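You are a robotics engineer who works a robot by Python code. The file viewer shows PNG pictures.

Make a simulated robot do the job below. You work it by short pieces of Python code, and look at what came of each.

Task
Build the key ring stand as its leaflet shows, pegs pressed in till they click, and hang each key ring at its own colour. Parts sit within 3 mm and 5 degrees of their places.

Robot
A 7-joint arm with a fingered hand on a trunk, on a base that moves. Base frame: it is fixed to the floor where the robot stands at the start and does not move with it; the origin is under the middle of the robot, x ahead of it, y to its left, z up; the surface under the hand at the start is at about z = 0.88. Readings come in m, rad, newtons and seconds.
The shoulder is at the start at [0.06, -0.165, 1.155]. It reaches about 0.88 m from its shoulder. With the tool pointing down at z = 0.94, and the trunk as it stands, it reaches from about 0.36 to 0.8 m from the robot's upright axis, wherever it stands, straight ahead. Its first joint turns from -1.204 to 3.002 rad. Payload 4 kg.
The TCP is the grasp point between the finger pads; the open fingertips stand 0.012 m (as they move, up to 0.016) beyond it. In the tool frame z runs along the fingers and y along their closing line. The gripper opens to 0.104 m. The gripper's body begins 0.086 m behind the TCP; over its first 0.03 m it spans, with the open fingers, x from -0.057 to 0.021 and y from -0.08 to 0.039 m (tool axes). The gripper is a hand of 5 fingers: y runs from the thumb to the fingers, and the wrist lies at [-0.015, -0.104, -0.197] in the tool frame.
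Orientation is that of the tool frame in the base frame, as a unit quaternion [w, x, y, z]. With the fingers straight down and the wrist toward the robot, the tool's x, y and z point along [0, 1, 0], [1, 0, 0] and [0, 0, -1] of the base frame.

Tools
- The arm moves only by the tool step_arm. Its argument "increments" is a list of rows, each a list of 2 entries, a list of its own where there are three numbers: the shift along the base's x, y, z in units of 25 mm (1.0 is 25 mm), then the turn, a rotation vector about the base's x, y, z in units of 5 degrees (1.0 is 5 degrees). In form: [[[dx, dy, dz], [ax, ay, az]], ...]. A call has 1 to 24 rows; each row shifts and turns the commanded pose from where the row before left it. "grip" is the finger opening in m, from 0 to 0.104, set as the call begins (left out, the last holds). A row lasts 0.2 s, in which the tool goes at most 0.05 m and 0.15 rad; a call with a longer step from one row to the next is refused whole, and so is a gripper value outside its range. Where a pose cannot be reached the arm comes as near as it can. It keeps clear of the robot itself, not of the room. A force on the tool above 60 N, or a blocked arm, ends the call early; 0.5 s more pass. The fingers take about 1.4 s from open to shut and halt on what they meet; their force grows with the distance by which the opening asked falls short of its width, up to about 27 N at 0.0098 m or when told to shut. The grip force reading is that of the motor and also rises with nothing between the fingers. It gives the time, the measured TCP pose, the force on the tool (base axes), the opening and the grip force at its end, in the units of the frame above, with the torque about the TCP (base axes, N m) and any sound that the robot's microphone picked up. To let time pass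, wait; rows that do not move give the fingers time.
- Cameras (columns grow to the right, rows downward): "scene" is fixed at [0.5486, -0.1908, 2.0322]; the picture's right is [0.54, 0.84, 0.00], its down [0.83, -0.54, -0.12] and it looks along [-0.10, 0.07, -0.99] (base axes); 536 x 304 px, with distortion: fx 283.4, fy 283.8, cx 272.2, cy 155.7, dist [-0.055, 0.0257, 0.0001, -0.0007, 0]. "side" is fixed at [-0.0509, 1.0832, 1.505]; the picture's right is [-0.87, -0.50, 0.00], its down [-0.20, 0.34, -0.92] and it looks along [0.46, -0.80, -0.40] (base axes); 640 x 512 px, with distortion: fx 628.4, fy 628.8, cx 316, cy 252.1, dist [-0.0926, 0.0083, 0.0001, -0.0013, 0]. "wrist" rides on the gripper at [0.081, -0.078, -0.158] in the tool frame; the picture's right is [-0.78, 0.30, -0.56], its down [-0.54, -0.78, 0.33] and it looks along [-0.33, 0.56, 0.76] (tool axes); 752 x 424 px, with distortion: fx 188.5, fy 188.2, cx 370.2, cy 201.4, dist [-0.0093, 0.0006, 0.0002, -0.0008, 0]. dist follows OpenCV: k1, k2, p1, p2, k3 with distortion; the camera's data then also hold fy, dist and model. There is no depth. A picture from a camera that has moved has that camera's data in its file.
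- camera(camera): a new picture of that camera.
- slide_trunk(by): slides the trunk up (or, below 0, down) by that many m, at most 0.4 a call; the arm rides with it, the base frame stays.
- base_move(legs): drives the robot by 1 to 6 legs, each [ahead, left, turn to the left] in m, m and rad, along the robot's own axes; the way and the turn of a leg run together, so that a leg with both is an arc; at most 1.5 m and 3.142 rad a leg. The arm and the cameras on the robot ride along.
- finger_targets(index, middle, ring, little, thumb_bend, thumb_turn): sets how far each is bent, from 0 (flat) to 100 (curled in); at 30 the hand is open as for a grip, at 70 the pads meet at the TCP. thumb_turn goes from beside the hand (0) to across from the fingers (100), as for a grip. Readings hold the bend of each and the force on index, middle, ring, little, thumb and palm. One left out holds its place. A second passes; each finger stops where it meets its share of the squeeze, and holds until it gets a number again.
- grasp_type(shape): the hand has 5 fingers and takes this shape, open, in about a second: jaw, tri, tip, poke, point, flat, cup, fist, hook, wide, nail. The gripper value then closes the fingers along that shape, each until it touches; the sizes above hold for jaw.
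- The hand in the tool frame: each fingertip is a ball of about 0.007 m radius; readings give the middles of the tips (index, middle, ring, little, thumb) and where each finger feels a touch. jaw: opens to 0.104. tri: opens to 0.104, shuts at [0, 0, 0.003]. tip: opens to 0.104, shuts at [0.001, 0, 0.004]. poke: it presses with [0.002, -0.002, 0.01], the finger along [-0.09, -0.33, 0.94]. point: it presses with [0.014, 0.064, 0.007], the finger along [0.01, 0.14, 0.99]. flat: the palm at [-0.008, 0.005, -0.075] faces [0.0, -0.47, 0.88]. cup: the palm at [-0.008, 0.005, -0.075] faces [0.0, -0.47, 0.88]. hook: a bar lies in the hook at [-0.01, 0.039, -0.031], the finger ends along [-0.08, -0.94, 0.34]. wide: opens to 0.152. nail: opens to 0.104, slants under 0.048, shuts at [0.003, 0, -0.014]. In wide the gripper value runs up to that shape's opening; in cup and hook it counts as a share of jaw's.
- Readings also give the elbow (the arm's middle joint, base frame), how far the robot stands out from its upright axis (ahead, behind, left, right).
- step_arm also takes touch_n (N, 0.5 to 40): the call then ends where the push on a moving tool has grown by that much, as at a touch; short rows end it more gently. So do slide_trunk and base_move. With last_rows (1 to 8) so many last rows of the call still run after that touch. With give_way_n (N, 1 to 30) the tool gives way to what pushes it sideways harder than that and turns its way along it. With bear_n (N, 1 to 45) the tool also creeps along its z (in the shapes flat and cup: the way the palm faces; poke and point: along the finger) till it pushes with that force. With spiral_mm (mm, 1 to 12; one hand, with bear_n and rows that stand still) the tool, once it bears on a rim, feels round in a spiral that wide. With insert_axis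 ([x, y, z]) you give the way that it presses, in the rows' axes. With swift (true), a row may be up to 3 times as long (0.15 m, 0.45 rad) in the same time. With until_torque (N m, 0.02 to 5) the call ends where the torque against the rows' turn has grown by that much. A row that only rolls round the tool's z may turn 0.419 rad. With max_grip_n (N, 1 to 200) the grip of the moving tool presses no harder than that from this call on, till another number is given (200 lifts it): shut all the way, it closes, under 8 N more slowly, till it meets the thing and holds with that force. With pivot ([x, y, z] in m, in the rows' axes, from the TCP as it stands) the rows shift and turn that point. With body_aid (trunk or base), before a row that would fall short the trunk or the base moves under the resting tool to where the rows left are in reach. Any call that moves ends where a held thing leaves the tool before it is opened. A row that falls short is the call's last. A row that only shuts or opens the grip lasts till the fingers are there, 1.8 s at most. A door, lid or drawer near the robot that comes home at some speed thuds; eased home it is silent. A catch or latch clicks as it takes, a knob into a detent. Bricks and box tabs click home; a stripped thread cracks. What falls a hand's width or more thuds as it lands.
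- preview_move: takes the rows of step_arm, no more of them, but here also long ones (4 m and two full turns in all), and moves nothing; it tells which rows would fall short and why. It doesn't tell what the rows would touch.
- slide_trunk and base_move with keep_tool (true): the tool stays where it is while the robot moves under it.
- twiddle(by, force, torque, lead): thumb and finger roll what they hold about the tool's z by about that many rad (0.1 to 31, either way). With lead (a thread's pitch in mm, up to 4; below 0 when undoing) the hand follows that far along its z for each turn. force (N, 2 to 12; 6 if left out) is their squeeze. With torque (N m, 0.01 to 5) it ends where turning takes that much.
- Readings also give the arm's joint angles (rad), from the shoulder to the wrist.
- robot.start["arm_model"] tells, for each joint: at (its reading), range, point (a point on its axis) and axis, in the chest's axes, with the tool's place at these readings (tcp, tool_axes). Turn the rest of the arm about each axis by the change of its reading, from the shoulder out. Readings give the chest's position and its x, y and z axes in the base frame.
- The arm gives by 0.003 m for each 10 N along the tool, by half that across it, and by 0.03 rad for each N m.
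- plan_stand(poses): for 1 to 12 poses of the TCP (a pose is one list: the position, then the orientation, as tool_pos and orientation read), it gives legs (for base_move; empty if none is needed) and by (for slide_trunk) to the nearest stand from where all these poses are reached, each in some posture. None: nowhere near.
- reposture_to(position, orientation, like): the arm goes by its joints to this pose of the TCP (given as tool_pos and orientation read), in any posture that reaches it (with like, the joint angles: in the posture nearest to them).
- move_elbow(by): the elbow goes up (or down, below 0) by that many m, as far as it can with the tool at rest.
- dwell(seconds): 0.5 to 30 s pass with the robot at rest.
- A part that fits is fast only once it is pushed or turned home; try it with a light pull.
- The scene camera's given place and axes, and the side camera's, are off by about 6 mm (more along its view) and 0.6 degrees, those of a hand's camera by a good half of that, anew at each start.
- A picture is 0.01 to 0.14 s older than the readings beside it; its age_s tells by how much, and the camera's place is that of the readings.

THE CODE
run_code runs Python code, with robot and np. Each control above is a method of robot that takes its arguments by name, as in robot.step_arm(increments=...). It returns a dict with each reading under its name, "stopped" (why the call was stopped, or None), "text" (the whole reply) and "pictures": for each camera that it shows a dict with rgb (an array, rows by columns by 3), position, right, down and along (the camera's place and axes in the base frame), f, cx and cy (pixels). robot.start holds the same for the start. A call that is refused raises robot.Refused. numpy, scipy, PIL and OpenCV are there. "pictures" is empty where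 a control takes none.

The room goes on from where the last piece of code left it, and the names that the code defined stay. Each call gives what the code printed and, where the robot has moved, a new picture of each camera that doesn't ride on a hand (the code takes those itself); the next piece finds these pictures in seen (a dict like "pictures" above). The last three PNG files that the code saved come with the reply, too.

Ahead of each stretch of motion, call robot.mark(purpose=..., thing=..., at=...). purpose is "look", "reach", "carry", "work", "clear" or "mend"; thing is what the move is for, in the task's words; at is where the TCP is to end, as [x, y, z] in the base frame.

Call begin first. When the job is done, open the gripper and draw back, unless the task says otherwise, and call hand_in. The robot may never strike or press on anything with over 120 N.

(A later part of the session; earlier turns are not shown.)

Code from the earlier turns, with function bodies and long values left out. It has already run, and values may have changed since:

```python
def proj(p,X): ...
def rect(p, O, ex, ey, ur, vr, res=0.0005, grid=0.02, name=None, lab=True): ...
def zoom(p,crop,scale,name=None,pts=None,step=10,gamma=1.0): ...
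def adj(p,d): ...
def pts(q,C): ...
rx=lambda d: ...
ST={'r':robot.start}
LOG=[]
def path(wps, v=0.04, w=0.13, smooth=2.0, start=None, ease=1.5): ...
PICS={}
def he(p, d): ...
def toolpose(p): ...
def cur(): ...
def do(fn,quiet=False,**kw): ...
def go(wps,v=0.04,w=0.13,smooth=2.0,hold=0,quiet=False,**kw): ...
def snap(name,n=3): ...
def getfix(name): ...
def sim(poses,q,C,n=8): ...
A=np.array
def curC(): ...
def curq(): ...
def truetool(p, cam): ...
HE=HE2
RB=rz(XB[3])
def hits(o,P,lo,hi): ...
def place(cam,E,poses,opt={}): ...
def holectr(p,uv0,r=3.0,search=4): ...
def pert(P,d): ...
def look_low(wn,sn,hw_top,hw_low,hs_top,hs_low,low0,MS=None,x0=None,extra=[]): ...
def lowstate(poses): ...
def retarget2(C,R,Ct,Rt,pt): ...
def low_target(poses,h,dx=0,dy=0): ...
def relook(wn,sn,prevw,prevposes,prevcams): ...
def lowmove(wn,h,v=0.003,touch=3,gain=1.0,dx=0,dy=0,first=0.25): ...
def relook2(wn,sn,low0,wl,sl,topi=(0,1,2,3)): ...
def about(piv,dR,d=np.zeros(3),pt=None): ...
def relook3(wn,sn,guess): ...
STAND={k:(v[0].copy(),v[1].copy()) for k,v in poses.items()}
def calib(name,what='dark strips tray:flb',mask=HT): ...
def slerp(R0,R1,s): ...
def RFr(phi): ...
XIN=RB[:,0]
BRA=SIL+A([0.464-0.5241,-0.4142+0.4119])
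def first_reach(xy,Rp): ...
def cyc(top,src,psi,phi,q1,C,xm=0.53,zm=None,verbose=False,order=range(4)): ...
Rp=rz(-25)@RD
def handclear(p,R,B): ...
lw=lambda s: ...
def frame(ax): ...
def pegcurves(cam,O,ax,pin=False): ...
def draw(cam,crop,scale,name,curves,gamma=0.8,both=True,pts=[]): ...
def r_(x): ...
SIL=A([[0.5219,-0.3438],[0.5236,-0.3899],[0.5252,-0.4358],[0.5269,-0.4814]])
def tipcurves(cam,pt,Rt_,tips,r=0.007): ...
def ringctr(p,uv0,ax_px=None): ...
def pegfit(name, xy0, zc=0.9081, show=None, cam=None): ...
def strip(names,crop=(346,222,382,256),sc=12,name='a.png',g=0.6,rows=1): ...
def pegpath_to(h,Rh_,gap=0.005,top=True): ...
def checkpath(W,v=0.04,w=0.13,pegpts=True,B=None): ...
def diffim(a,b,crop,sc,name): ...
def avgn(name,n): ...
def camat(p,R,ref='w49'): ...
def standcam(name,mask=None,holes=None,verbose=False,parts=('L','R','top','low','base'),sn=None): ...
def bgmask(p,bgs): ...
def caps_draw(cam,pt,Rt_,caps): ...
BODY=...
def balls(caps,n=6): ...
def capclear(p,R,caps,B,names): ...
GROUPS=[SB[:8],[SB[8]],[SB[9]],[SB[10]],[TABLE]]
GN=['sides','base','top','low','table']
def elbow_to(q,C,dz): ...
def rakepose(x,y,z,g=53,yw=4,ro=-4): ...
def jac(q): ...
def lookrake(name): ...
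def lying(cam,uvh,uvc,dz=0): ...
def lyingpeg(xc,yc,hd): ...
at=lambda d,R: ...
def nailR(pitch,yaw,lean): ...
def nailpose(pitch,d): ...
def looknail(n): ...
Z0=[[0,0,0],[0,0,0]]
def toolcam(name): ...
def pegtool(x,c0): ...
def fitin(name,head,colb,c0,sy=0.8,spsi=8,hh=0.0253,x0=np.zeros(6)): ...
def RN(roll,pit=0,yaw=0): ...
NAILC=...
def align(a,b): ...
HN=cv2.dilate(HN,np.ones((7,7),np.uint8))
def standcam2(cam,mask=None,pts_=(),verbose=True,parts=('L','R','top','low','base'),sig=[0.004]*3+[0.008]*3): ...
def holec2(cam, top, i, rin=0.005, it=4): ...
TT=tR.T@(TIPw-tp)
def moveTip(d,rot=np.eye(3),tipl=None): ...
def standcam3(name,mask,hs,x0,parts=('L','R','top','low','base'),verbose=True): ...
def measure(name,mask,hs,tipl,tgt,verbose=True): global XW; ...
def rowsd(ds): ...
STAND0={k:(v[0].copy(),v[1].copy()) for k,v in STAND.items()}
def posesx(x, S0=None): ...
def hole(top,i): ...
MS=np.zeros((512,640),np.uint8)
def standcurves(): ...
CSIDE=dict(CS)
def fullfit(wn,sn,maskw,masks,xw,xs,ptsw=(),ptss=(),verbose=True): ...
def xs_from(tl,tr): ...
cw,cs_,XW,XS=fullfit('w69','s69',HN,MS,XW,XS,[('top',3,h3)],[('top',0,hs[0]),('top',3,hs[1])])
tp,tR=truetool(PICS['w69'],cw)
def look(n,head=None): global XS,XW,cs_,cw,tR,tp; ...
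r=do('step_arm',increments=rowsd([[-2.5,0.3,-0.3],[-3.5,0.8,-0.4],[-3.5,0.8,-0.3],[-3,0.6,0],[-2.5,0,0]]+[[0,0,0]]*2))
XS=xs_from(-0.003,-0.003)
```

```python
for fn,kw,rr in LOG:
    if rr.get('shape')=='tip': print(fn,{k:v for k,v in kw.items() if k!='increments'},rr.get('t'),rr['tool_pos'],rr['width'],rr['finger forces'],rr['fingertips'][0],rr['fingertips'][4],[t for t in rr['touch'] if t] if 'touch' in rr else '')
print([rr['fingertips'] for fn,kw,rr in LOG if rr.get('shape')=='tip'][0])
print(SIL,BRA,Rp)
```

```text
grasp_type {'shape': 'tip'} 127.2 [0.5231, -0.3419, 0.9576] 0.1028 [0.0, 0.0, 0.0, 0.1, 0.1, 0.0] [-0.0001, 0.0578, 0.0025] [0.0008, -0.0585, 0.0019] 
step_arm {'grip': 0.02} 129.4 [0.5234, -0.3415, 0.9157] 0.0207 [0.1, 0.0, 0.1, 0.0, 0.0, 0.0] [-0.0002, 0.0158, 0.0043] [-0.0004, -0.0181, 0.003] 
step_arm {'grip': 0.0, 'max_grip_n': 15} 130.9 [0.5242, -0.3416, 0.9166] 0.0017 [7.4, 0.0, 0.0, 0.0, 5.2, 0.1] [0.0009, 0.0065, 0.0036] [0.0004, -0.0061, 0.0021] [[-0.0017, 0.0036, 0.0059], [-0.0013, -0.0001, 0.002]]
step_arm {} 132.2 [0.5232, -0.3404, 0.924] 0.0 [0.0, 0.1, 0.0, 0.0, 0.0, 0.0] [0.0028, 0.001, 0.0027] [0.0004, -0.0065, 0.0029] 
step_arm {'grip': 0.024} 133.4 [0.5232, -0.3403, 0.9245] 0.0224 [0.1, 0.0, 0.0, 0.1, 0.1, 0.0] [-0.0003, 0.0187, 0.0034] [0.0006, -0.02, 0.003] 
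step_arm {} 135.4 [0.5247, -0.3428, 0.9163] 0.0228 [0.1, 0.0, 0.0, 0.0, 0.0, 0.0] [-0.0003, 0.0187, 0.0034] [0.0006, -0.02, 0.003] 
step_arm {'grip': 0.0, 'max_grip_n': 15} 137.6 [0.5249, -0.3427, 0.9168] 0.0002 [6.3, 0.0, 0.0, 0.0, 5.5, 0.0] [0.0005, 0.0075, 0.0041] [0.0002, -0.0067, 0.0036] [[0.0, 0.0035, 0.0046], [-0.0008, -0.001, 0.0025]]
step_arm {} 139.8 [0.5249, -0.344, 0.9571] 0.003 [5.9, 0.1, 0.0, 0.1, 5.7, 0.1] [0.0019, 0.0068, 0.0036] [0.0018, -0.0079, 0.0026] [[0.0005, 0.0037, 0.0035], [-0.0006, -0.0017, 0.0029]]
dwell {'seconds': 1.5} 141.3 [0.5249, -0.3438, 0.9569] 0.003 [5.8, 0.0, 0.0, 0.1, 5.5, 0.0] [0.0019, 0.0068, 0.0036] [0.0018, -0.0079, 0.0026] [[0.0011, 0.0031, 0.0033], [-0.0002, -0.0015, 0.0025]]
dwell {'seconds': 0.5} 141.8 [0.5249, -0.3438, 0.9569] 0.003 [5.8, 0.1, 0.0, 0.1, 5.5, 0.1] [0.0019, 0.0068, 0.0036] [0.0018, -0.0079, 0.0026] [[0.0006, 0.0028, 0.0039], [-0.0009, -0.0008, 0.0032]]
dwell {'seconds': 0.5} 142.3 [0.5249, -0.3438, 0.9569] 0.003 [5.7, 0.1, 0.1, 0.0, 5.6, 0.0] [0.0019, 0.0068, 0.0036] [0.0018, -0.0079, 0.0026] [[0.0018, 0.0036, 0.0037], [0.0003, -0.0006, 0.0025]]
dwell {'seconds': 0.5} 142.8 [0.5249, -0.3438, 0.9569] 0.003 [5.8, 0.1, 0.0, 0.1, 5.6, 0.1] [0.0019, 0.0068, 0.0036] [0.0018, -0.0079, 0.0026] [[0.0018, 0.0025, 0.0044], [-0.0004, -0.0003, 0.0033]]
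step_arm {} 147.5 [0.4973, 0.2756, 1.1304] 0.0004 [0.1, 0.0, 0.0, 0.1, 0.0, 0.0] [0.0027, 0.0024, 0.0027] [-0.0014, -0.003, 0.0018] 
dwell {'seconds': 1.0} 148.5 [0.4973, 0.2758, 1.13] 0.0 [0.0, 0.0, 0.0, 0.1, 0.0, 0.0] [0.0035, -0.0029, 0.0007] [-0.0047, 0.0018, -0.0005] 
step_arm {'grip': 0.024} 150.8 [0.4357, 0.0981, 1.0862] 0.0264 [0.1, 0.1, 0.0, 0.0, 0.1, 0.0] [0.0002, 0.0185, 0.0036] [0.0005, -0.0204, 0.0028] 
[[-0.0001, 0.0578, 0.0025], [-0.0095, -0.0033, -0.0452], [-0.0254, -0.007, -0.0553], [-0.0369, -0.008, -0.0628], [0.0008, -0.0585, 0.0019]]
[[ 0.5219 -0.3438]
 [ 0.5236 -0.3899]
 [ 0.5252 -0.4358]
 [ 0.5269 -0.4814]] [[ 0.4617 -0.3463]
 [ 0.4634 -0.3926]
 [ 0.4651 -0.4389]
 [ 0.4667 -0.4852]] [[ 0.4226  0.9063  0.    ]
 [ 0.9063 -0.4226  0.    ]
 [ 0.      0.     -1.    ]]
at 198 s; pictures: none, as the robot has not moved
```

```python
last=None
for fn,kw,rr in LOG:
    if rr.get('shape') in('tri','jaw'):
        key=(rr['shape'],round(rr['width'],3))
        if key!=last: print(rr['shape'],fn,{k:v for k,v in kw.items() if k!='increments'},rr.get('t'),rr['width'],rr['finger forces'],np.round(A(rr['fingertips'])[[0,1,4]]*1000,1).tolist(),rr['bend'])
        last=key
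for fn,kw,rr in LOG:
    if rr.get('shape')=='nail': print(fn,rr.get('t'),rr['width'],rr['finger forces'],np.round(A(rr['fingertips'])[[0,1,4]]*1000,1).tolist(),[np.round(A(t)*1000,1).tolist() for t in rr.get('touch',[]) if t])
```

```text
tri grasp_type {'shape': 'tri'} 79.6 0.0947 [0.0, 0.0, 0.1, 0.1, 0.0, 0.1] [[7.8, 50.2, 5.1], [-9.1, 54.1, 5.7], [-0.1, -57.5, 2.0]] [34.0, 34.0, 92.0, 93.0, 35.0, 98.0]
tri step_arm {'grip': 0.052} 95.0 0.0507 [0.0, 0.0, 0.1, 0.0, 0.1, 0.1] [[7.9, 32.8, 4.0], [-8.1, 33.5, 3.7], [0.2, -34.4, 2.5]] [50.0, 50.0, 95.0, 96.0, 50.0, 100.0]
tri step_arm {'grip': 0.043} 96.9 0.0431 [0.0, 0.0, 0.0, 0.0, 0.0, 0.0] [[8.5, 28.7, 3.8], [-9.6, 27.5, 4.1], [0.1, -30.3, 2.7]] [53.0, 54.0, 95.0, 96.0, 53.0, 100.0]
tri step_arm {'grip': 0.015} 98.3 0.0223 [13.0, 12.7, 0.0, 0.1, 25.5, 0.1] [[7.9, 19.1, 3.8], [-9.0, 19.0, 3.9], [0.3, -20.2, 2.8]] [61.0, 61.0, 99.0, 100.0, 60.0, 100.0]
tri step_arm {'touch_n': 3.5} 113.7 0.0227 [10.3, 10.0, 0.0, 0.0, 19.8, 0.0] [[9.5, 18.2, 3.8], [-9.3, 18.8, 4.3], [0.2, -19.9, 1.6]] [61.0, 61.0, 100.0, 100.0, 59.0, 100.0]
tri step_arm {'touch_n': 4} 117.2 0.0219 [9.7, 9.4, 0.0, 0.2, 19.3, 0.0] [[9.5, 18.2, 3.8], [-7.5, 18.5, 4.3], [0.8, -21.4, 2.4]] [61.0, 62.0, 100.0, 100.0, 59.0, 100.0]
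tri step_arm {'grip': 0.05} 118.8 0.0496 [0.0, 0.0, 0.0, 0.0, 0.0, 0.0] [[8.5, 31.4, 4.1], [-9.2, 32.4, 3.8], [-0.2, -34.1, 3.4]] [51.0, 51.0, 95.0, 97.0, 50.0, 100.0]
grasp_type 174.0 0.0975 [0.2, 0.0, 0.0, 0.1, 0.0, 0.0] [[1.7, 56.5, 3.0], [-9.5, -1.8, -42.6], [5.6, -53.9, 2.7]] []
step_arm 176.5 0.0202 [0.1, 0.0, 0.1, 0.0, 0.1, 0.0] [[2.5, 17.4, -14.1], [-9.0, -4.5, -47.3], [3.0, -17.0, -15.9]] []
step_arm 178.3 0.02 [0.0, 0.0, 0.0, 0.1, 0.1, 0.0] [[2.5, 17.4, -14.1], [-9.0, -4.5, -47.3], [3.5, -16.4, -14.5]] []
step_arm 179.8 0.02 [0.0, 0.0, 0.1, 0.1, 2.2, 0.0] [[2.5, 17.4, -14.1], [-9.0, -4.5, -47.3], [1.6, -17.4, -15.0]] [[3.6, -18.7, -7.8]]
step_arm 182.3 0.0001 [4.1, 0.0, 0.1, 0.1, 4.2, 0.0] [[5.4, 4.7, -13.5], [-9.1, -3.0, -57.1], [1.7, -9.5, -15.6]] [[4.7, -1.5, -13.1], [2.2, -4.5, -12.6]]
step_arm 184.0 0.0001 [2.9, 0.0, 0.0, 0.0, 2.5, 0.1] [[5.4, 4.7, -13.5], [-9.1, -3.0, -57.1], [1.7, -9.5, -15.6]] [[3.2, -1.4, -10.5], [2.5, -4.3, -12.5]]
step_arm 187.7 0.0001 [3.9, 0.0, 0.0, 0.1, 3.4, 0.0] [[4.2, 2.7, -14.4], [-9.1, -3.0, -57.1], [2.2, -10.1, -16.2]] [[2.9, -1.8, -9.9], [3.7, -4.8, -10.7]]
step_arm 188.7 0.0001 [3.8, 0.1, 0.2, 0.0, 3.4, 0.0] [[4.2, 2.7, -14.4], [-9.1, -3.0, -57.1], [2.2, -10.1, -16.2]] [[2.8, -2.0, -9.8], [2.8, -5.0, -10.7]]
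step_arm 191.5 0.0001 [4.1, 0.0, 0.0, 0.1, 3.5, 0.0] [[4.2, 2.7, -14.4], [-9.1, -3.0, -57.1], [2.2, -10.1, -16.2]] [[2.6, -1.6, -10.2], [3.1, -4.7, -11.4]]
step_arm 193.0 0.0001 [4.4, 0.0, 0.0, 0.0, 3.8, 0.0] [[4.2, 2.7, -14.4], [-9.1, -3.0, -57.1], [2.2, -10.1, -16.2]] [[2.8, -2.3, -9.7], [2.9, -5.0, -11.1]]
step_arm 195.0 0.0001 [7.3, 0.1, 0.0, 0.0, 5.2, 0.0] [[3.5, 2.6, -13.3], [-9.1, -3.0, -57.1], [4.4, -10.3, -14.3]] [[3.2, -1.5, -8.9], [2.8, -4.5, -10.9]]
step_arm 196.6 0.0001 [6.2, 0.0, 0.1, 0.0, 8.2, 0.0] [[3.8, 3.1, -14.4], [-9.1, -3.0, -57.1], [5.1, -10.3, -15.2]] [[1.4, -1.5, -10.3], [2.2, -5.7, -10.3]]
step_arm 198.1 0.0001 [2.9, 0.0, 0.0, 0.1, 3.7, 0.1] [[4.0, 3.5, -14.7], [-8.7, -3.2, -53.7], [2.1, -11.1, -15.1]] [[0.9, -2.2, -9.1], [0.4, -5.5, -11.5]]
at 198 s; pictures: none, as the robot has not moved
```

```python
c44=he(PICS['w44'],HE); c48=he(PICS['w48'],HE)
a=rect(c48,[0,0,0.900],[0,-1,0],[-1,0,0],(0.30,0.52),(-0.56,-0.42),res=0.00016,grid=0.01,name='/tmp/a.png')
zoom(PICS['w44'],(300,180,460,340),6,'/tmp/b.png',gamma=0.8)
zoom(PICS['w48'],(325,195,415,275),11,'/tmp/c.png',gamma=0.8);
```

```text
at 198 s; pictures: a.png, b.png, c.png
```

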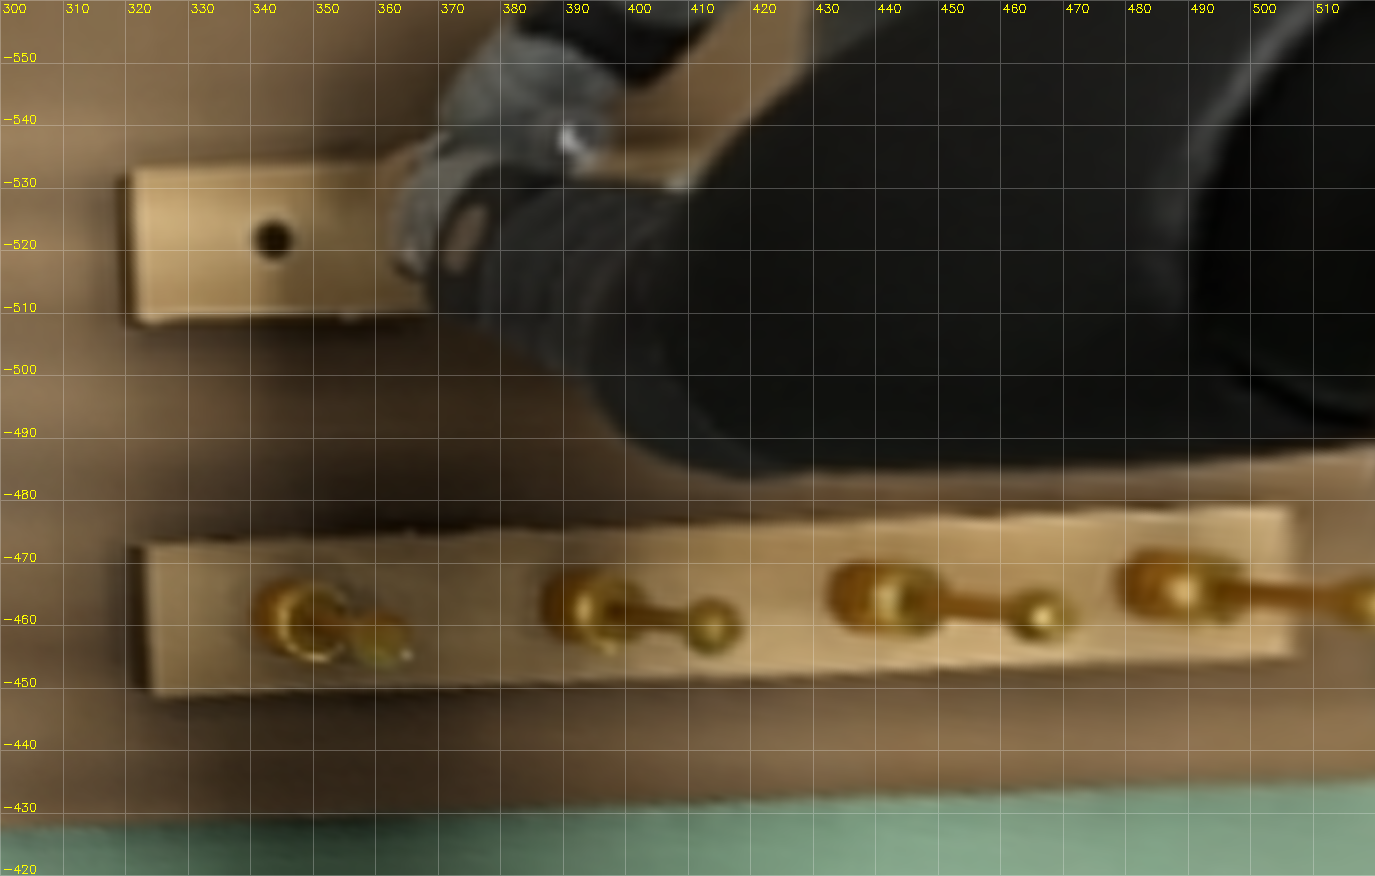

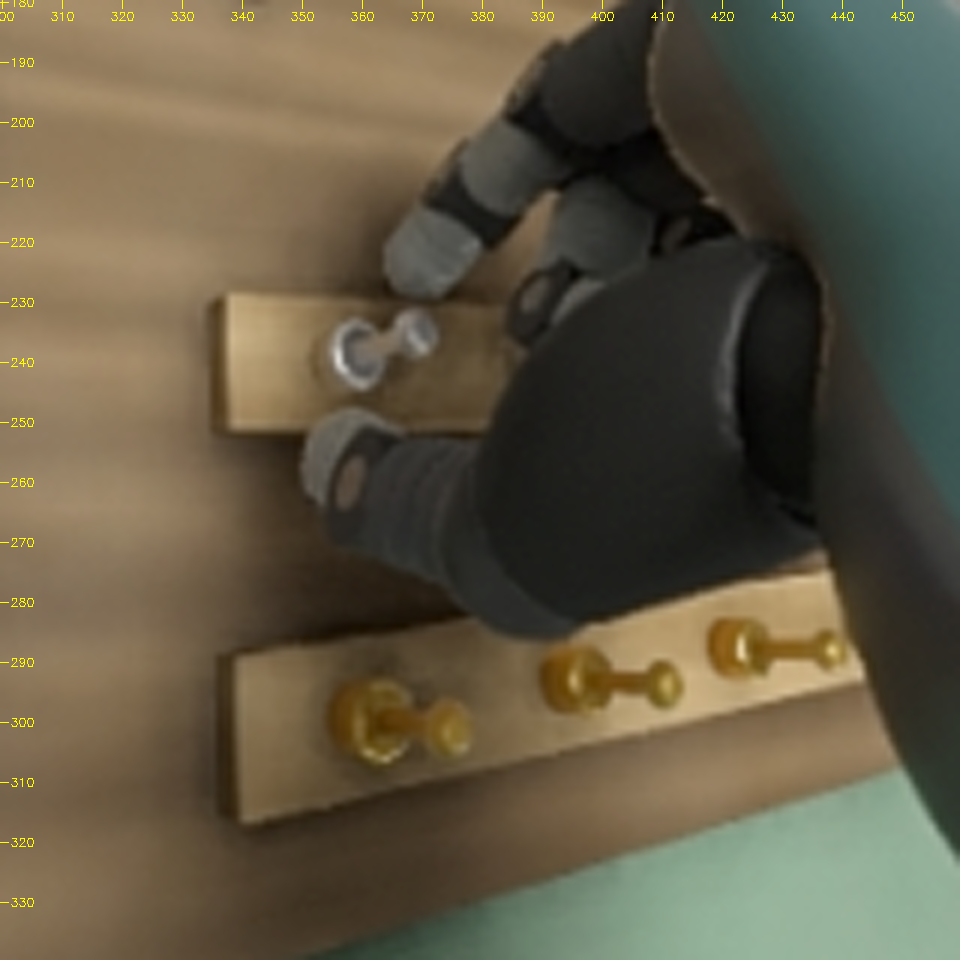

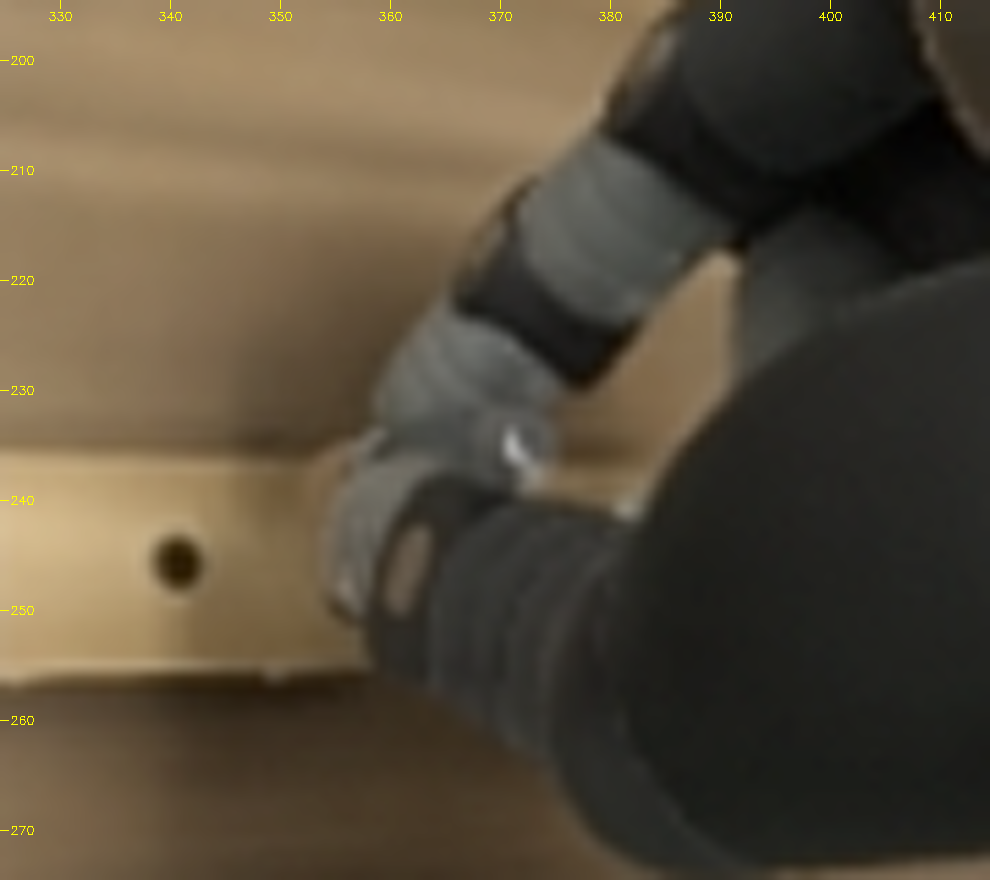

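```python
STAND.update(STAND0); XS=np.zeros(16)
AT=A([0,-np.sin(np.radians(3.2)),np.cos(np.radians(3.2))]); TL=rx(-3.2)
Rq=Rp@TL; print(Rq@AT)
GC=A([-0.0007,-0.0007,0.0108])   # collar bottom centre in the tool when the tips stand on the strip
def pickpose(xy,h,R=None):
    R=Rq if R is None else R
    return A([xy[0],xy[1],0.900+h])-R@GC,R
p0,R0=cur()
W1=[(p0+A([-0.012,0,0.016]),R0,0.5),(A([0.47,0.20,1.15]),slerp(R0,Rq,0.12))]
W2=[(A([0.46,0.03,1.12]),slerp(R0,Rq,0.45)),(A([0.50,-0.25,1.01]),slerp(R0,Rq,0.88)),pickpose(SIL[1],0.045),pickpose(SIL[1],0.02)+(0.5,)]
o=sim([cur()]+[w[:2] for w in W1+W2],curq(),curC()); print('err %.4f margin %.2f'%(o[1],o[2]),np.round(o[4],3)); 
for q in o[0]: print(np.round(q,2),np.round(pts(q,curC())[3],3))
print([rr['joint angles'] for fn,kw,rr in LOG if rr.get('shape')=='tip'][1])
TRIC=[((0.008,0.018,0.004),(0.008,0.026,-0.018),0.008),((0.008,0.026,-0.018),(0.009,0.036,-0.04),0.009),((0.009,0.036,-0.04),(0.01,0.026,-0.086),0.010),
 ((-0.009,0.018,0.004),(-0.009,0.026,-0.018),0.008),((-0.009,0.026,-0.018),(-0.009,0.036,-0.04),0.009),((-0.009,0.036,-0.04),(-0.009,0.026,-0.086),0.010),
 ((0.0,-0.018,0.003),(0.0,-0.026,-0.02),0.009),((0.0,-0.026,-0.02),(0.0,-0.042,-0.06),0.012),((0.0,-0.042,-0.06),(0,-0.04,-0.11),0.022),
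 ((-0.025,-0.003,-0.04),(-0.026,0.022,-0.045),0.008),((-0.026,0.022,-0.045),(-0.027,0.026,-0.086),0.009),((-0.038,-0.003,-0.05),(-0.042,0.018,-0.055),0.008),((-0.042,0.018,-0.055),(-0.044,0.02,-0.09),0.009)]
print([min(capclear(pp,RR,BODY+NAILC,GROUPS,GN).values()) for pp,RR in path(W1)])
print([min(capclear(pp,RR,BODY+TRIC,GROUPS,GN).values()) for pp,RR in path(W2,start=W1[-1][:2])])
```

```text
[-0.  0. -1.]
err 0.0000 margin 0.42 [0.143 0.065 0.244]
[ 1.74  0.03 -1.29  0.89  2.04 -1.26 -0.55] [ 0.313 -0.124  1.212]
[ 1.8   0.25 -1.37  1.3   1.93 -1.1  -0.12] [ 0.303 -0.198  1.229]
[ 1.94  0.73 -1.58  1.83  1.58 -1.06  0.62] [ 0.227 -0.343  1.248]
[ 1.88  1.16 -1.79  1.87  1.13 -1.16  1.03] [ 0.126 -0.436  1.193]
[ 1.78  1.23 -1.85  1.6   1.07 -1.03  0.98] [ 0.107 -0.446  1.173]
[ 1.74  1.23 -1.87  1.6   1.04 -0.98  1.01] [ 0.109 -0.446  1.167]
[0.86, 1.028, -0.702, 1.653, 0.749, -1.389, 0.85]
[6.3, 17.8, 35.7, 44.7, 47.7]
[34.7, 33.0, 29.8, 13.9, 19.7, 39.6, 63.5, 97.4, 134.2, 167.4, 153.4, 139.3, 125.2, 111.2, 97.3, 83.3, 69.2, 53.0, 39.8, 34.8]
at 198 s; pictures: none, as the robot has not moved
```

```python
W2[0]=(A([0.445,0.03,1.14]),slerp(R0,Rq,0.45))
print([min(capclear(pp,RR,BODY+TRIC,GROUPS,GN).values()) for pp,RR in path(W2,start=W1[-1][:2])])
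TIP3=GC+AT*0.0072
def carry3(start,h,Rh_,gap=0.006,xs=0.075):
    p0,R0=start; e=h-Rh_@TIP3-XIN*gap
    return [(p0+A([0,0,0.018]),R0,0.3),(p0+A([0,0.02,0.06]),slerp(R0,Rh_,0.05)),(A([0.50,-0.2,h[2]-0.05]),slerp(R0,Rh_,0.42)),(A([h[0]-xs,0.04,h[2]]),slerp(R0,Rh_,0.88)),(e-XIN*0.036-A([0,0.02,0]),Rh_),(e,Rh_,0.45)]
qp=o[0][-1]; st=pickpose(SIL[1],0)
for i in (0,2,3):
  for phi in (0,-15,-30,-45):
    Wc=carry3(st,hole(True,i),RFr(phi)@TL)
    oo=sim([st]+[w[:2] for w in Wc],qp,curC()); print(i,phi,'err %.4f margin %.2f'%(oo[1],oo[2]),np.round(oo[4],3),np.round(oo[0][-1],2),np.round(pts(oo[0][-1],curC())[3],3))
```

```text
[35.6, 36.6, 38.1, 25.9, 35.1, 55.8, 73.9, 101.8, 136.2, 172.6, 160.9, 144.6, 128.3, 112.7, 98.2, 84.1, 69.8, 53.5, 39.9, 34.8]
0 0 err 0.0019 margin 0.00 [0.066 0.045 0.14 ] [ 1.48 -0.23 -1.89  1.35 -0.7  -1.82  1.77] [ 0.303 -0.037  1.113]
0 -15 err 0.0001 margin 0.12 [0.074 0.047 0.139] [ 1.55 -0.15 -1.94  1.47 -0.65 -1.71  1.59] [ 0.311 -0.061  1.136]
0 -30 err 0.0001 margin 0.14 [0.088 0.049 0.138] [ 1.59 -0.08 -1.93  1.58 -0.63 -1.55  1.38] [ 0.316 -0.087  1.151]
0 -45 err 0.0000 margin 0.13 [0.105 0.055 0.138] [ 1.65 -0.01 -1.92  1.67 -0.55 -1.4   1.17] [ 0.318 -0.109  1.171]
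2 0 err 0.0026 margin 0.00 [0.066 0.045 0.136] [ 1.52  0.04 -1.93  1.68 -0.74 -1.89  1.77] [ 0.318 -0.128  1.127]
2 -15 err 0.0000 margin 0.13 [0.074 0.046 0.135] [ 1.6   0.11 -1.99  1.77 -0.71 -1.76  1.61] [ 0.318 -0.15   1.151]
2 -30 err 0.0000 margin 0.13 [0.089 0.049 0.134] [ 1.64  0.19 -1.98  1.85 -0.7  -1.59  1.41] [ 0.315 -0.178  1.165]
2 -45 err 0.0000 margin 0.12 [0.105 0.055 0.135] [ 1.69  0.26 -1.98  1.92 -0.63 -1.41  1.2 ] [ 0.31  -0.201  1.182]
3 0 err 0.0032 margin 0.00 [0.066 0.045 0.134] [ 1.55  0.18 -1.96  1.81 -0.76 -1.91  1.79] [ 0.316 -0.173  1.135]
3 -15 err 0.0000 margin 0.13 [0.074 0.046 0.133] [ 1.62  0.24 -2.02  1.89 -0.75 -1.77  1.63] [ 0.313 -0.195  1.158]
3 -30 err 0.0000 margin 0.13 [0.089 0.049 0.132] [ 1.66  0.32 -2.02  1.96 -0.74 -1.58  1.43] [ 0.306 -0.223  1.171]
3 -45 err 0.0000 margin 0.12 [0.105 0.055 0.133] [ 1.71  0.4  -2.01  2.02 -0.68 -1.39  1.23] [ 0.297 -0.247  1.186]
at 198 s; pictures: none, as the robot has not moved
```

```python
robot.mark(purpose='clear',thing='silver peg',at=[0.47,0.20,1.15])
r=do('step_arm',increments=[Z0],grip=0.016)
r=go(W1,v=0.03,w=0.12,smooth=1.2)
robot.mark(purpose='reach',thing='silver peg',at=[float(x) for x in np.round(pickpose(SIL[1],0)[0],4)])
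r=do('grasp_type',shape='tri')
r=go(W2,v=0.045,w=0.14,grip=0.02)
p=snap('w73',4); PICS['s73']=getfix('s')
zoom(p,(300,180,460,340),6,'/tmp/a.png',gamma=0.8); zoom(PICS['s73'],(215,170,345,300),7,'/tmp/b.png',gamma=0.7)
print(r['fingertips'])
```

```text
t 199.7 | stopped None | tool_pos [0.5169, 0.2334, 1.1209] | ft_force [0.7, -0.4, 2.1] | moment [-0.02, -0.03, 0.0] | width 0.0164 | grip_force 0.0 | finger forces [0.0, 2.9, 0.0, 0.0, 0.1, 0.0] | joint angles [1.71, 0.014, -1.295, 0.843, 2.035, -1.246, -0.593] | elbow [0.3133, -0.1162, 1.2021]
    mean force : [0.52, 0.06, 0.77]
    touch : [None, [-0.0117, 0.0021, -0.0236], None, None, None]
t 201.2 | stopped None | tool_pos [0.4704, 0.1982, 1.1461] | ft_force [0.3, -1.0, 0.6] | moment [-0.01, 0.06, 0.0] | width 0.0163 | grip_force 0.1 | finger forces [0.0, 0.1, 0.0, 0.1, 0.0, 0.0] | joint angles [1.796, 0.258, -1.389, 1.321, 1.925, -1.073, -0.113] | elbow [0.302, -0.2068, 1.2322]
   err mm [ 0.2 -1.9 -2. ] deg [ 0.22 -0.17  0.09]
t 202.1 | stopped None | tool_pos [0.4701, 0.1981, 1.1462] | ft_force [-0.7, -0.7, -0.1] | moment [-0.01, -0.03, 0.02] | width 0.0954 | grip_force 0.1 | finger forces [0.0, 0.0, 0.1, 0.1, 0.0, 0.0] | joint angles [1.796, 0.258, -1.388, 1.321, 1.927, -1.075, -0.115] | elbow [0.2996, -0.2025, 1.2306]
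t 206.9 | stopped None | tool_pos [0.5236, -0.3899, 0.9273] | ft_force [0.6, -0.3, -0.3] | moment [0.04, 0.0, 0.03] | width 0.0201 | grip_force 0.0 | finger forces [0.0, 0.1, 0.1, 0.1, 0.1, 0.0] | joint angles [1.742, 1.223, -1.876, 1.613, 1.021, -0.993, 1.038] | elbow [0.1121, -0.4467, 1.1658]
   err mm [-0.6  0.6 -1.8] deg [-0.15  0.31 -0.18]
[[0.0086, 0.0173, 0.0037], [-0.0079, 0.0171, 0.0036], [-0.0243, -0.0071, -0.0551], [-0.0371, -0.0077, -0.0616], [0.0002, -0.0183, 0.0032]]
at 207 s; pictures: scene, side, a.png, b.png
```

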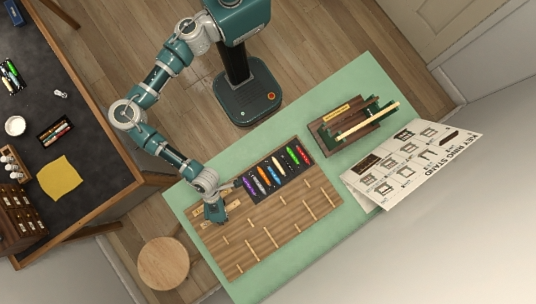

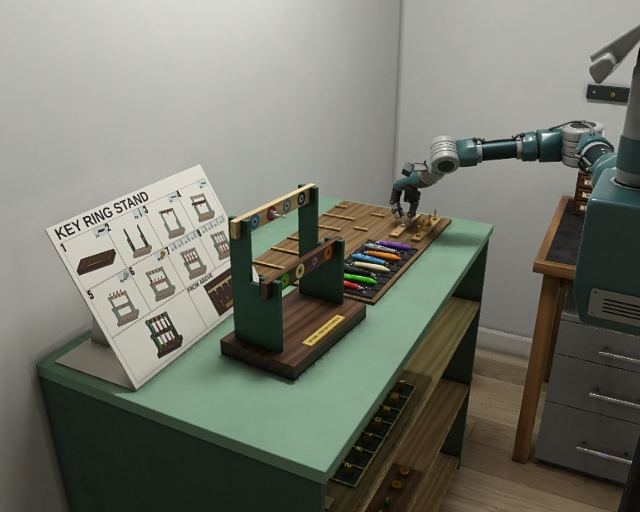

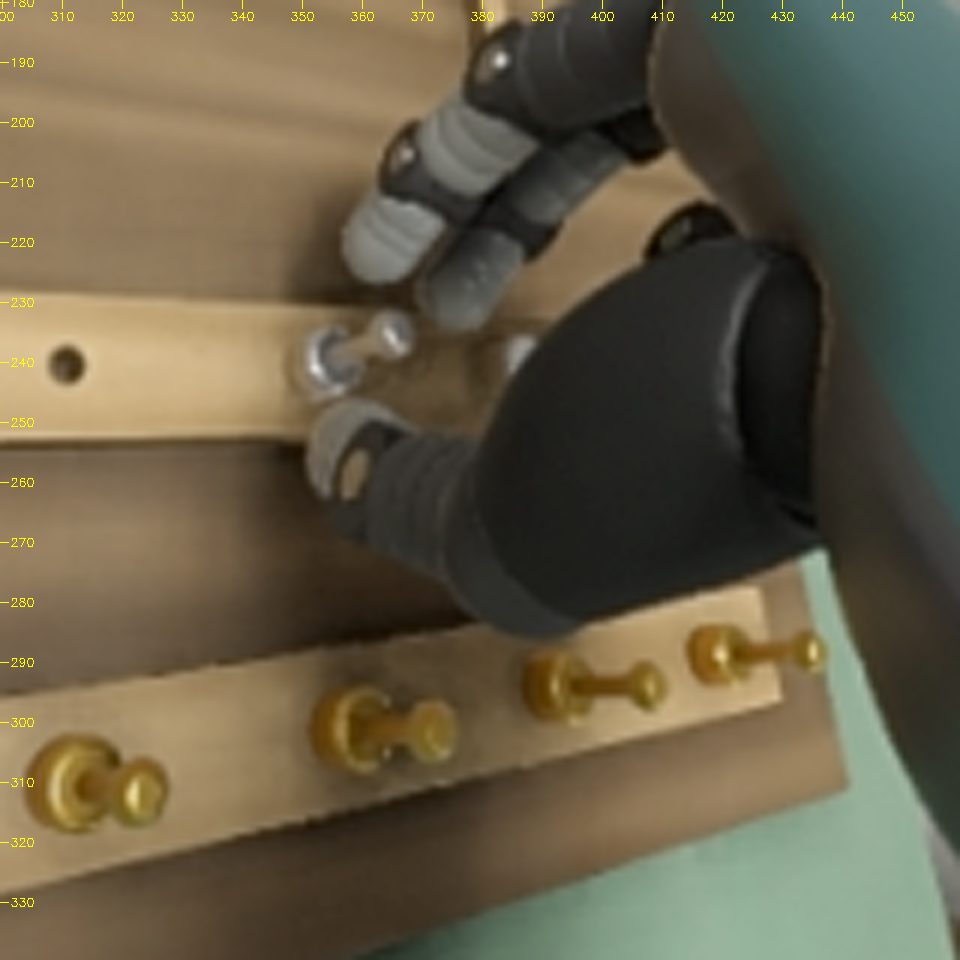

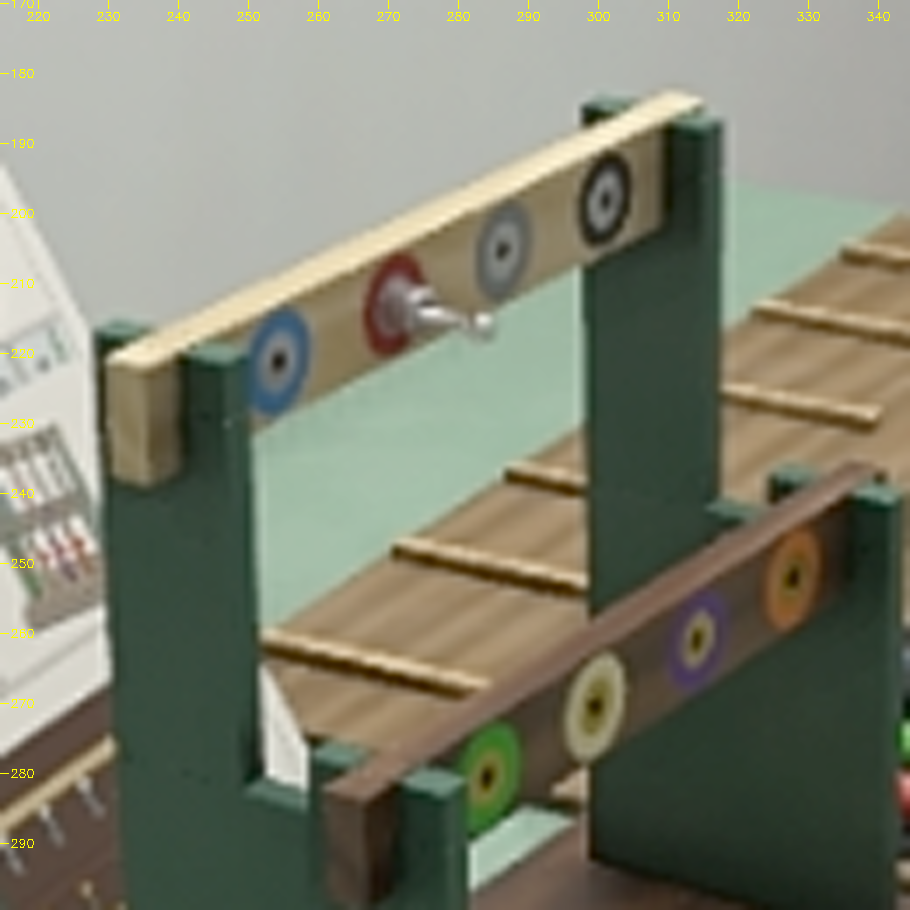

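```python
P,l=pegfit('w73',SIL[1],show='/tmp/a.png')
tc=toolcam('w73'); ft=A(ST['r']['fingertips'])[[0,1,4]]
t=np.linspace(0,2*np.pi,33)
def ballcurve(cam,c,r):
    d=c-cam['position']; e1,e2,_=frame(d/np.linalg.norm(d)); return c+r*(np.cos(t)[:,None]*e1+np.sin(t)[:,None]*e2)
draw(tc,(340,205,395,270),13,'/tmp/b.png',[ballcurve(tc,c,0.007) for c in ft])
pt,Rt=toolpose(PICS['w73']); print('base of collar in tool, slid to grasp depth',np.round((l+AT*(GC[2]-l[2]))*1000,2))
```

```text
w73 peg [ 0.5239 -0.388   0.9081] in tool mm [ 0.92 -0.9  20.93] score 38.1 px [355.59 239.3 ]
base of collar in tool, slid to grasp depth [ 0.92 -0.34 10.82]
at 207 s; pictures: a.png, b.png
```

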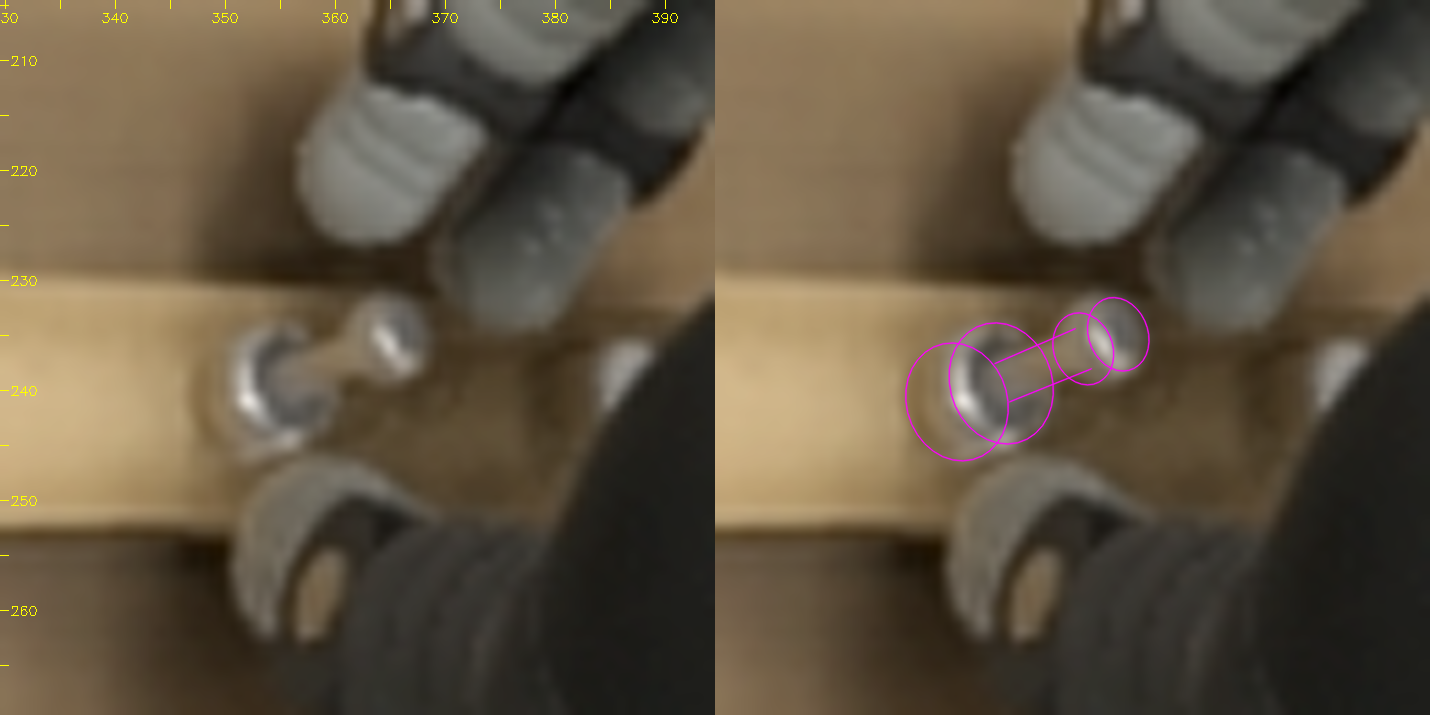

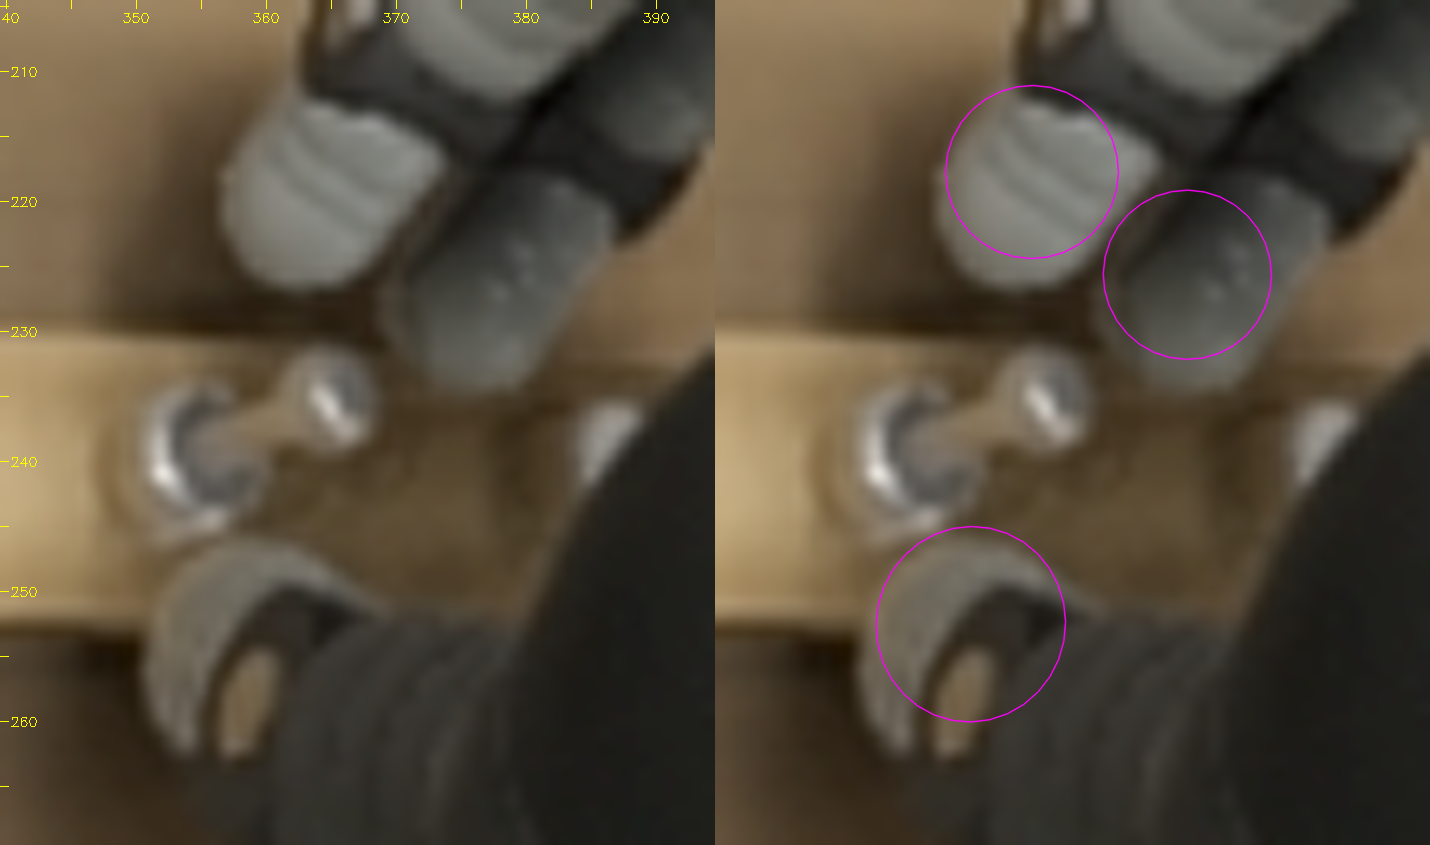

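```python
GC=A([0.0003,-0.0011,0.0108])
def rowsw(ds): return [[[float(x) for x in A(d)/25.],[0,0,0]] for d in ds]
def descend(l,h):
    R=cur()[1]; lg=l+AT*(GC[2]-l[2]); d=R@(lg-GC)*1000; d[2]=0
    n=max(1,int(round((h-3.5)/4.5))); st=(h-3.5)/n
    return rowsw([d+[0,0,-st]]+[[0,0,-st]]*(n-1)+[[0,0,-1.5]]+[[0,0,-0.8]]*6)
h=(l[2]+0.008-GC[2])*1000; print(h)
r=do('step_arm',increments=descend(l,h),touch_n=1.5)
p=snap('w74',4)
P,l=pegfit('w74',P[:2],show='/tmp/a.png'); print(r['fingertips'])
```

```text
18.129929119762746
t 209.6 | stopped stopped in row 10: the force on the tool changed by as much as was asked; the commanded pose now lies on the row's line, as far along as the tool got | tool_pos [0.5251, -0.3898, 0.9091] | ft_force [0.0, 0.3, 2.3] | moment [-0.03, -0.04, -0.02] | width 0.0199 | grip_force 0.1 | finger forces [0.1, 2.0, 0.0, 0.1, 0.0, 0.1] | joint angles [1.689, 1.213, -1.881, 1.597, 0.983, -0.948, 1.073] | elbow [0.1152, -0.4454, 1.1659]
    touch : [None, [-0.0133, 0.0149, 0.0116], None, None, None]
    stopped in row 10 : the force on the tool changed by as much as was asked; the commanded pose now lies on the row's line, as far along as the tool got
w74 peg [ 0.5232 -0.3891  0.9081] in tool mm [ 0.73 -1.32  3.09] score 57.1 px [364.44 236.67]
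[[0.0086, 0.0173, 0.0037], [-0.0079, 0.0171, 0.0036], [-0.0243, -0.0071, -0.0551], [-0.0371, -0.0077, -0.0616], [0.0002, -0.0183, 0.0032]]
at 210 s; pictures: scene, side, a.png
```

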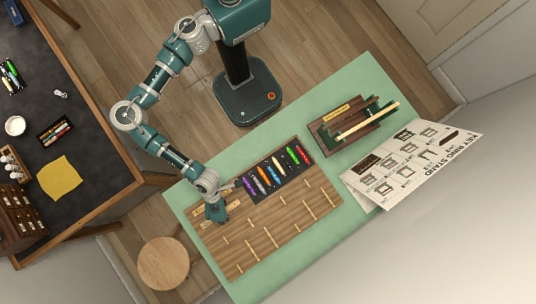

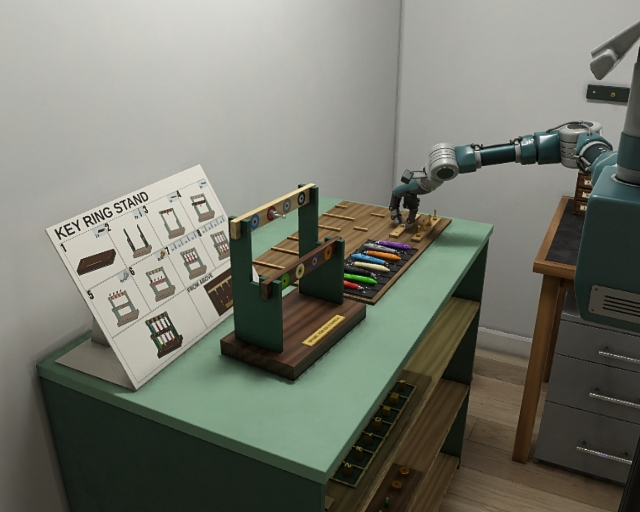

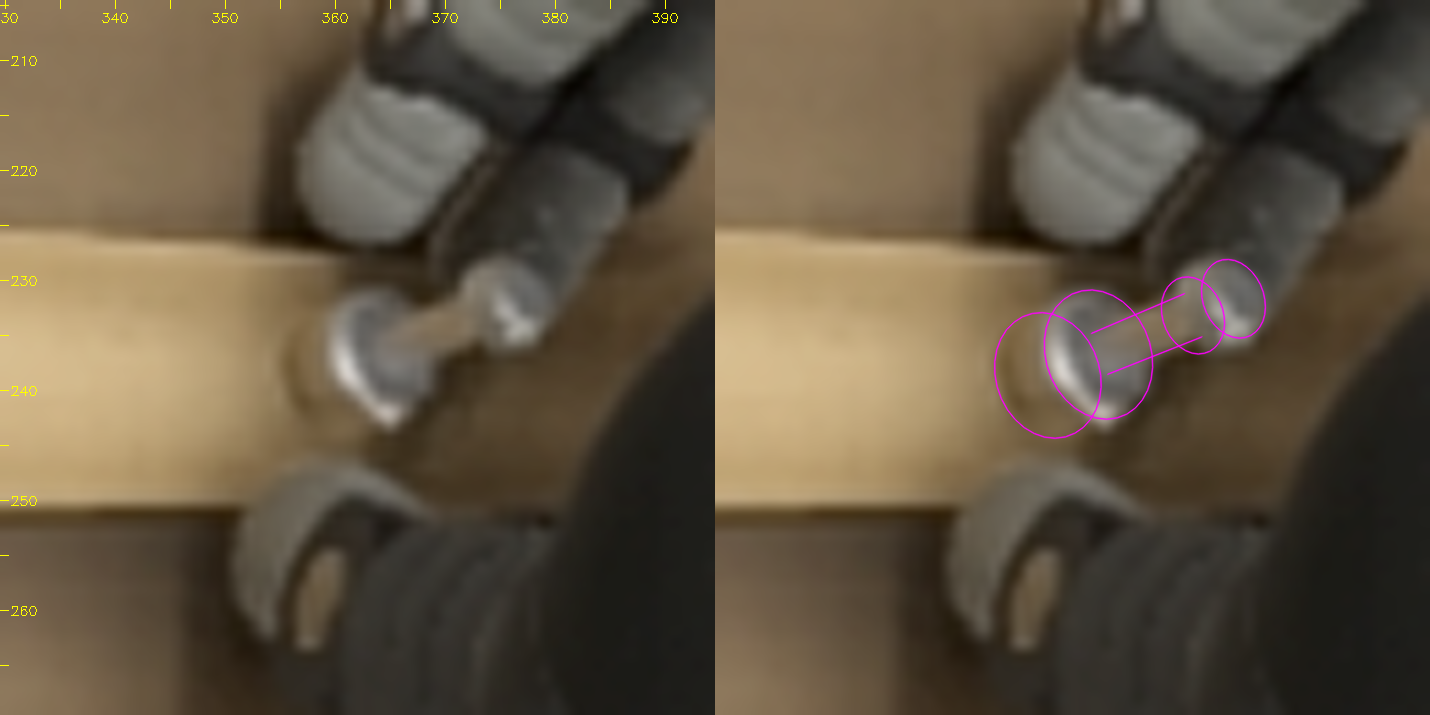

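```python
r=do('step_arm',increments=rowsw([[0,0,-1.0]]))
r=do('step_arm',increments=[Z0],grip=0.0,max_grip_n=12)
print(r['fingertips'])
p=snap('w75',4); P,l=pegfit('w75',P[:2],show='/tmp/a.png')
```

```text
t 210.1 | stopped None | tool_pos [0.5248, -0.3896, 0.9095] | ft_force [0.0, -0.6, 1.3] | moment [0.01, -0.04, -0.01] | width 0.0204 | grip_force 0.0 | finger forces [0.0, 1.9, 0.1, 0.0, 0.1, 0.0] | joint angles [1.688, 1.21, -1.881, 1.595, 0.984, -0.948, 1.075] | elbow [0.1158, -0.4457, 1.163]
    touch : [None, [-0.0096, 0.0148, 0.0108], None, None, None]
t 211.0 | stopped None | tool_pos [0.5261, -0.3896, 0.9093] | ft_force [0.8, 0.0, 6.1] | moment [-0.07, -0.02, 0.04] | width 0.0015 | grip_force 6.4 | finger forces [0.7, 4.3, 0.1, 0.0, 3.7, 0.0] | joint angles [1.688, 1.208, -1.88, 1.592, 0.986, -0.946, 1.072] | elbow [0.1158, -0.4457, 1.163]
    mean force : [-0.23, -0.47, 3.25]
    touch : [[0.0045, 0.0034, 0.0048], [-0.0099, 0.0066, 0.0101], None, None, [0.0007, -0.0099, 0.0076]]
[[0.0093, 0.0093, 0.0038], [-0.0087, 0.0079, 0.0035], [-0.0243, -0.0071, -0.0551], [-0.0371, -0.0077, -0.0616], [0.0003, -0.0117, 0.0037]]
w75 peg [ 0.5248 -0.3898  0.9081] in tool mm [-1.1  -0.43  5.01] score 32.5 px [365.1  237.11]
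at 211 s; pictures: scene, side, a.png
```

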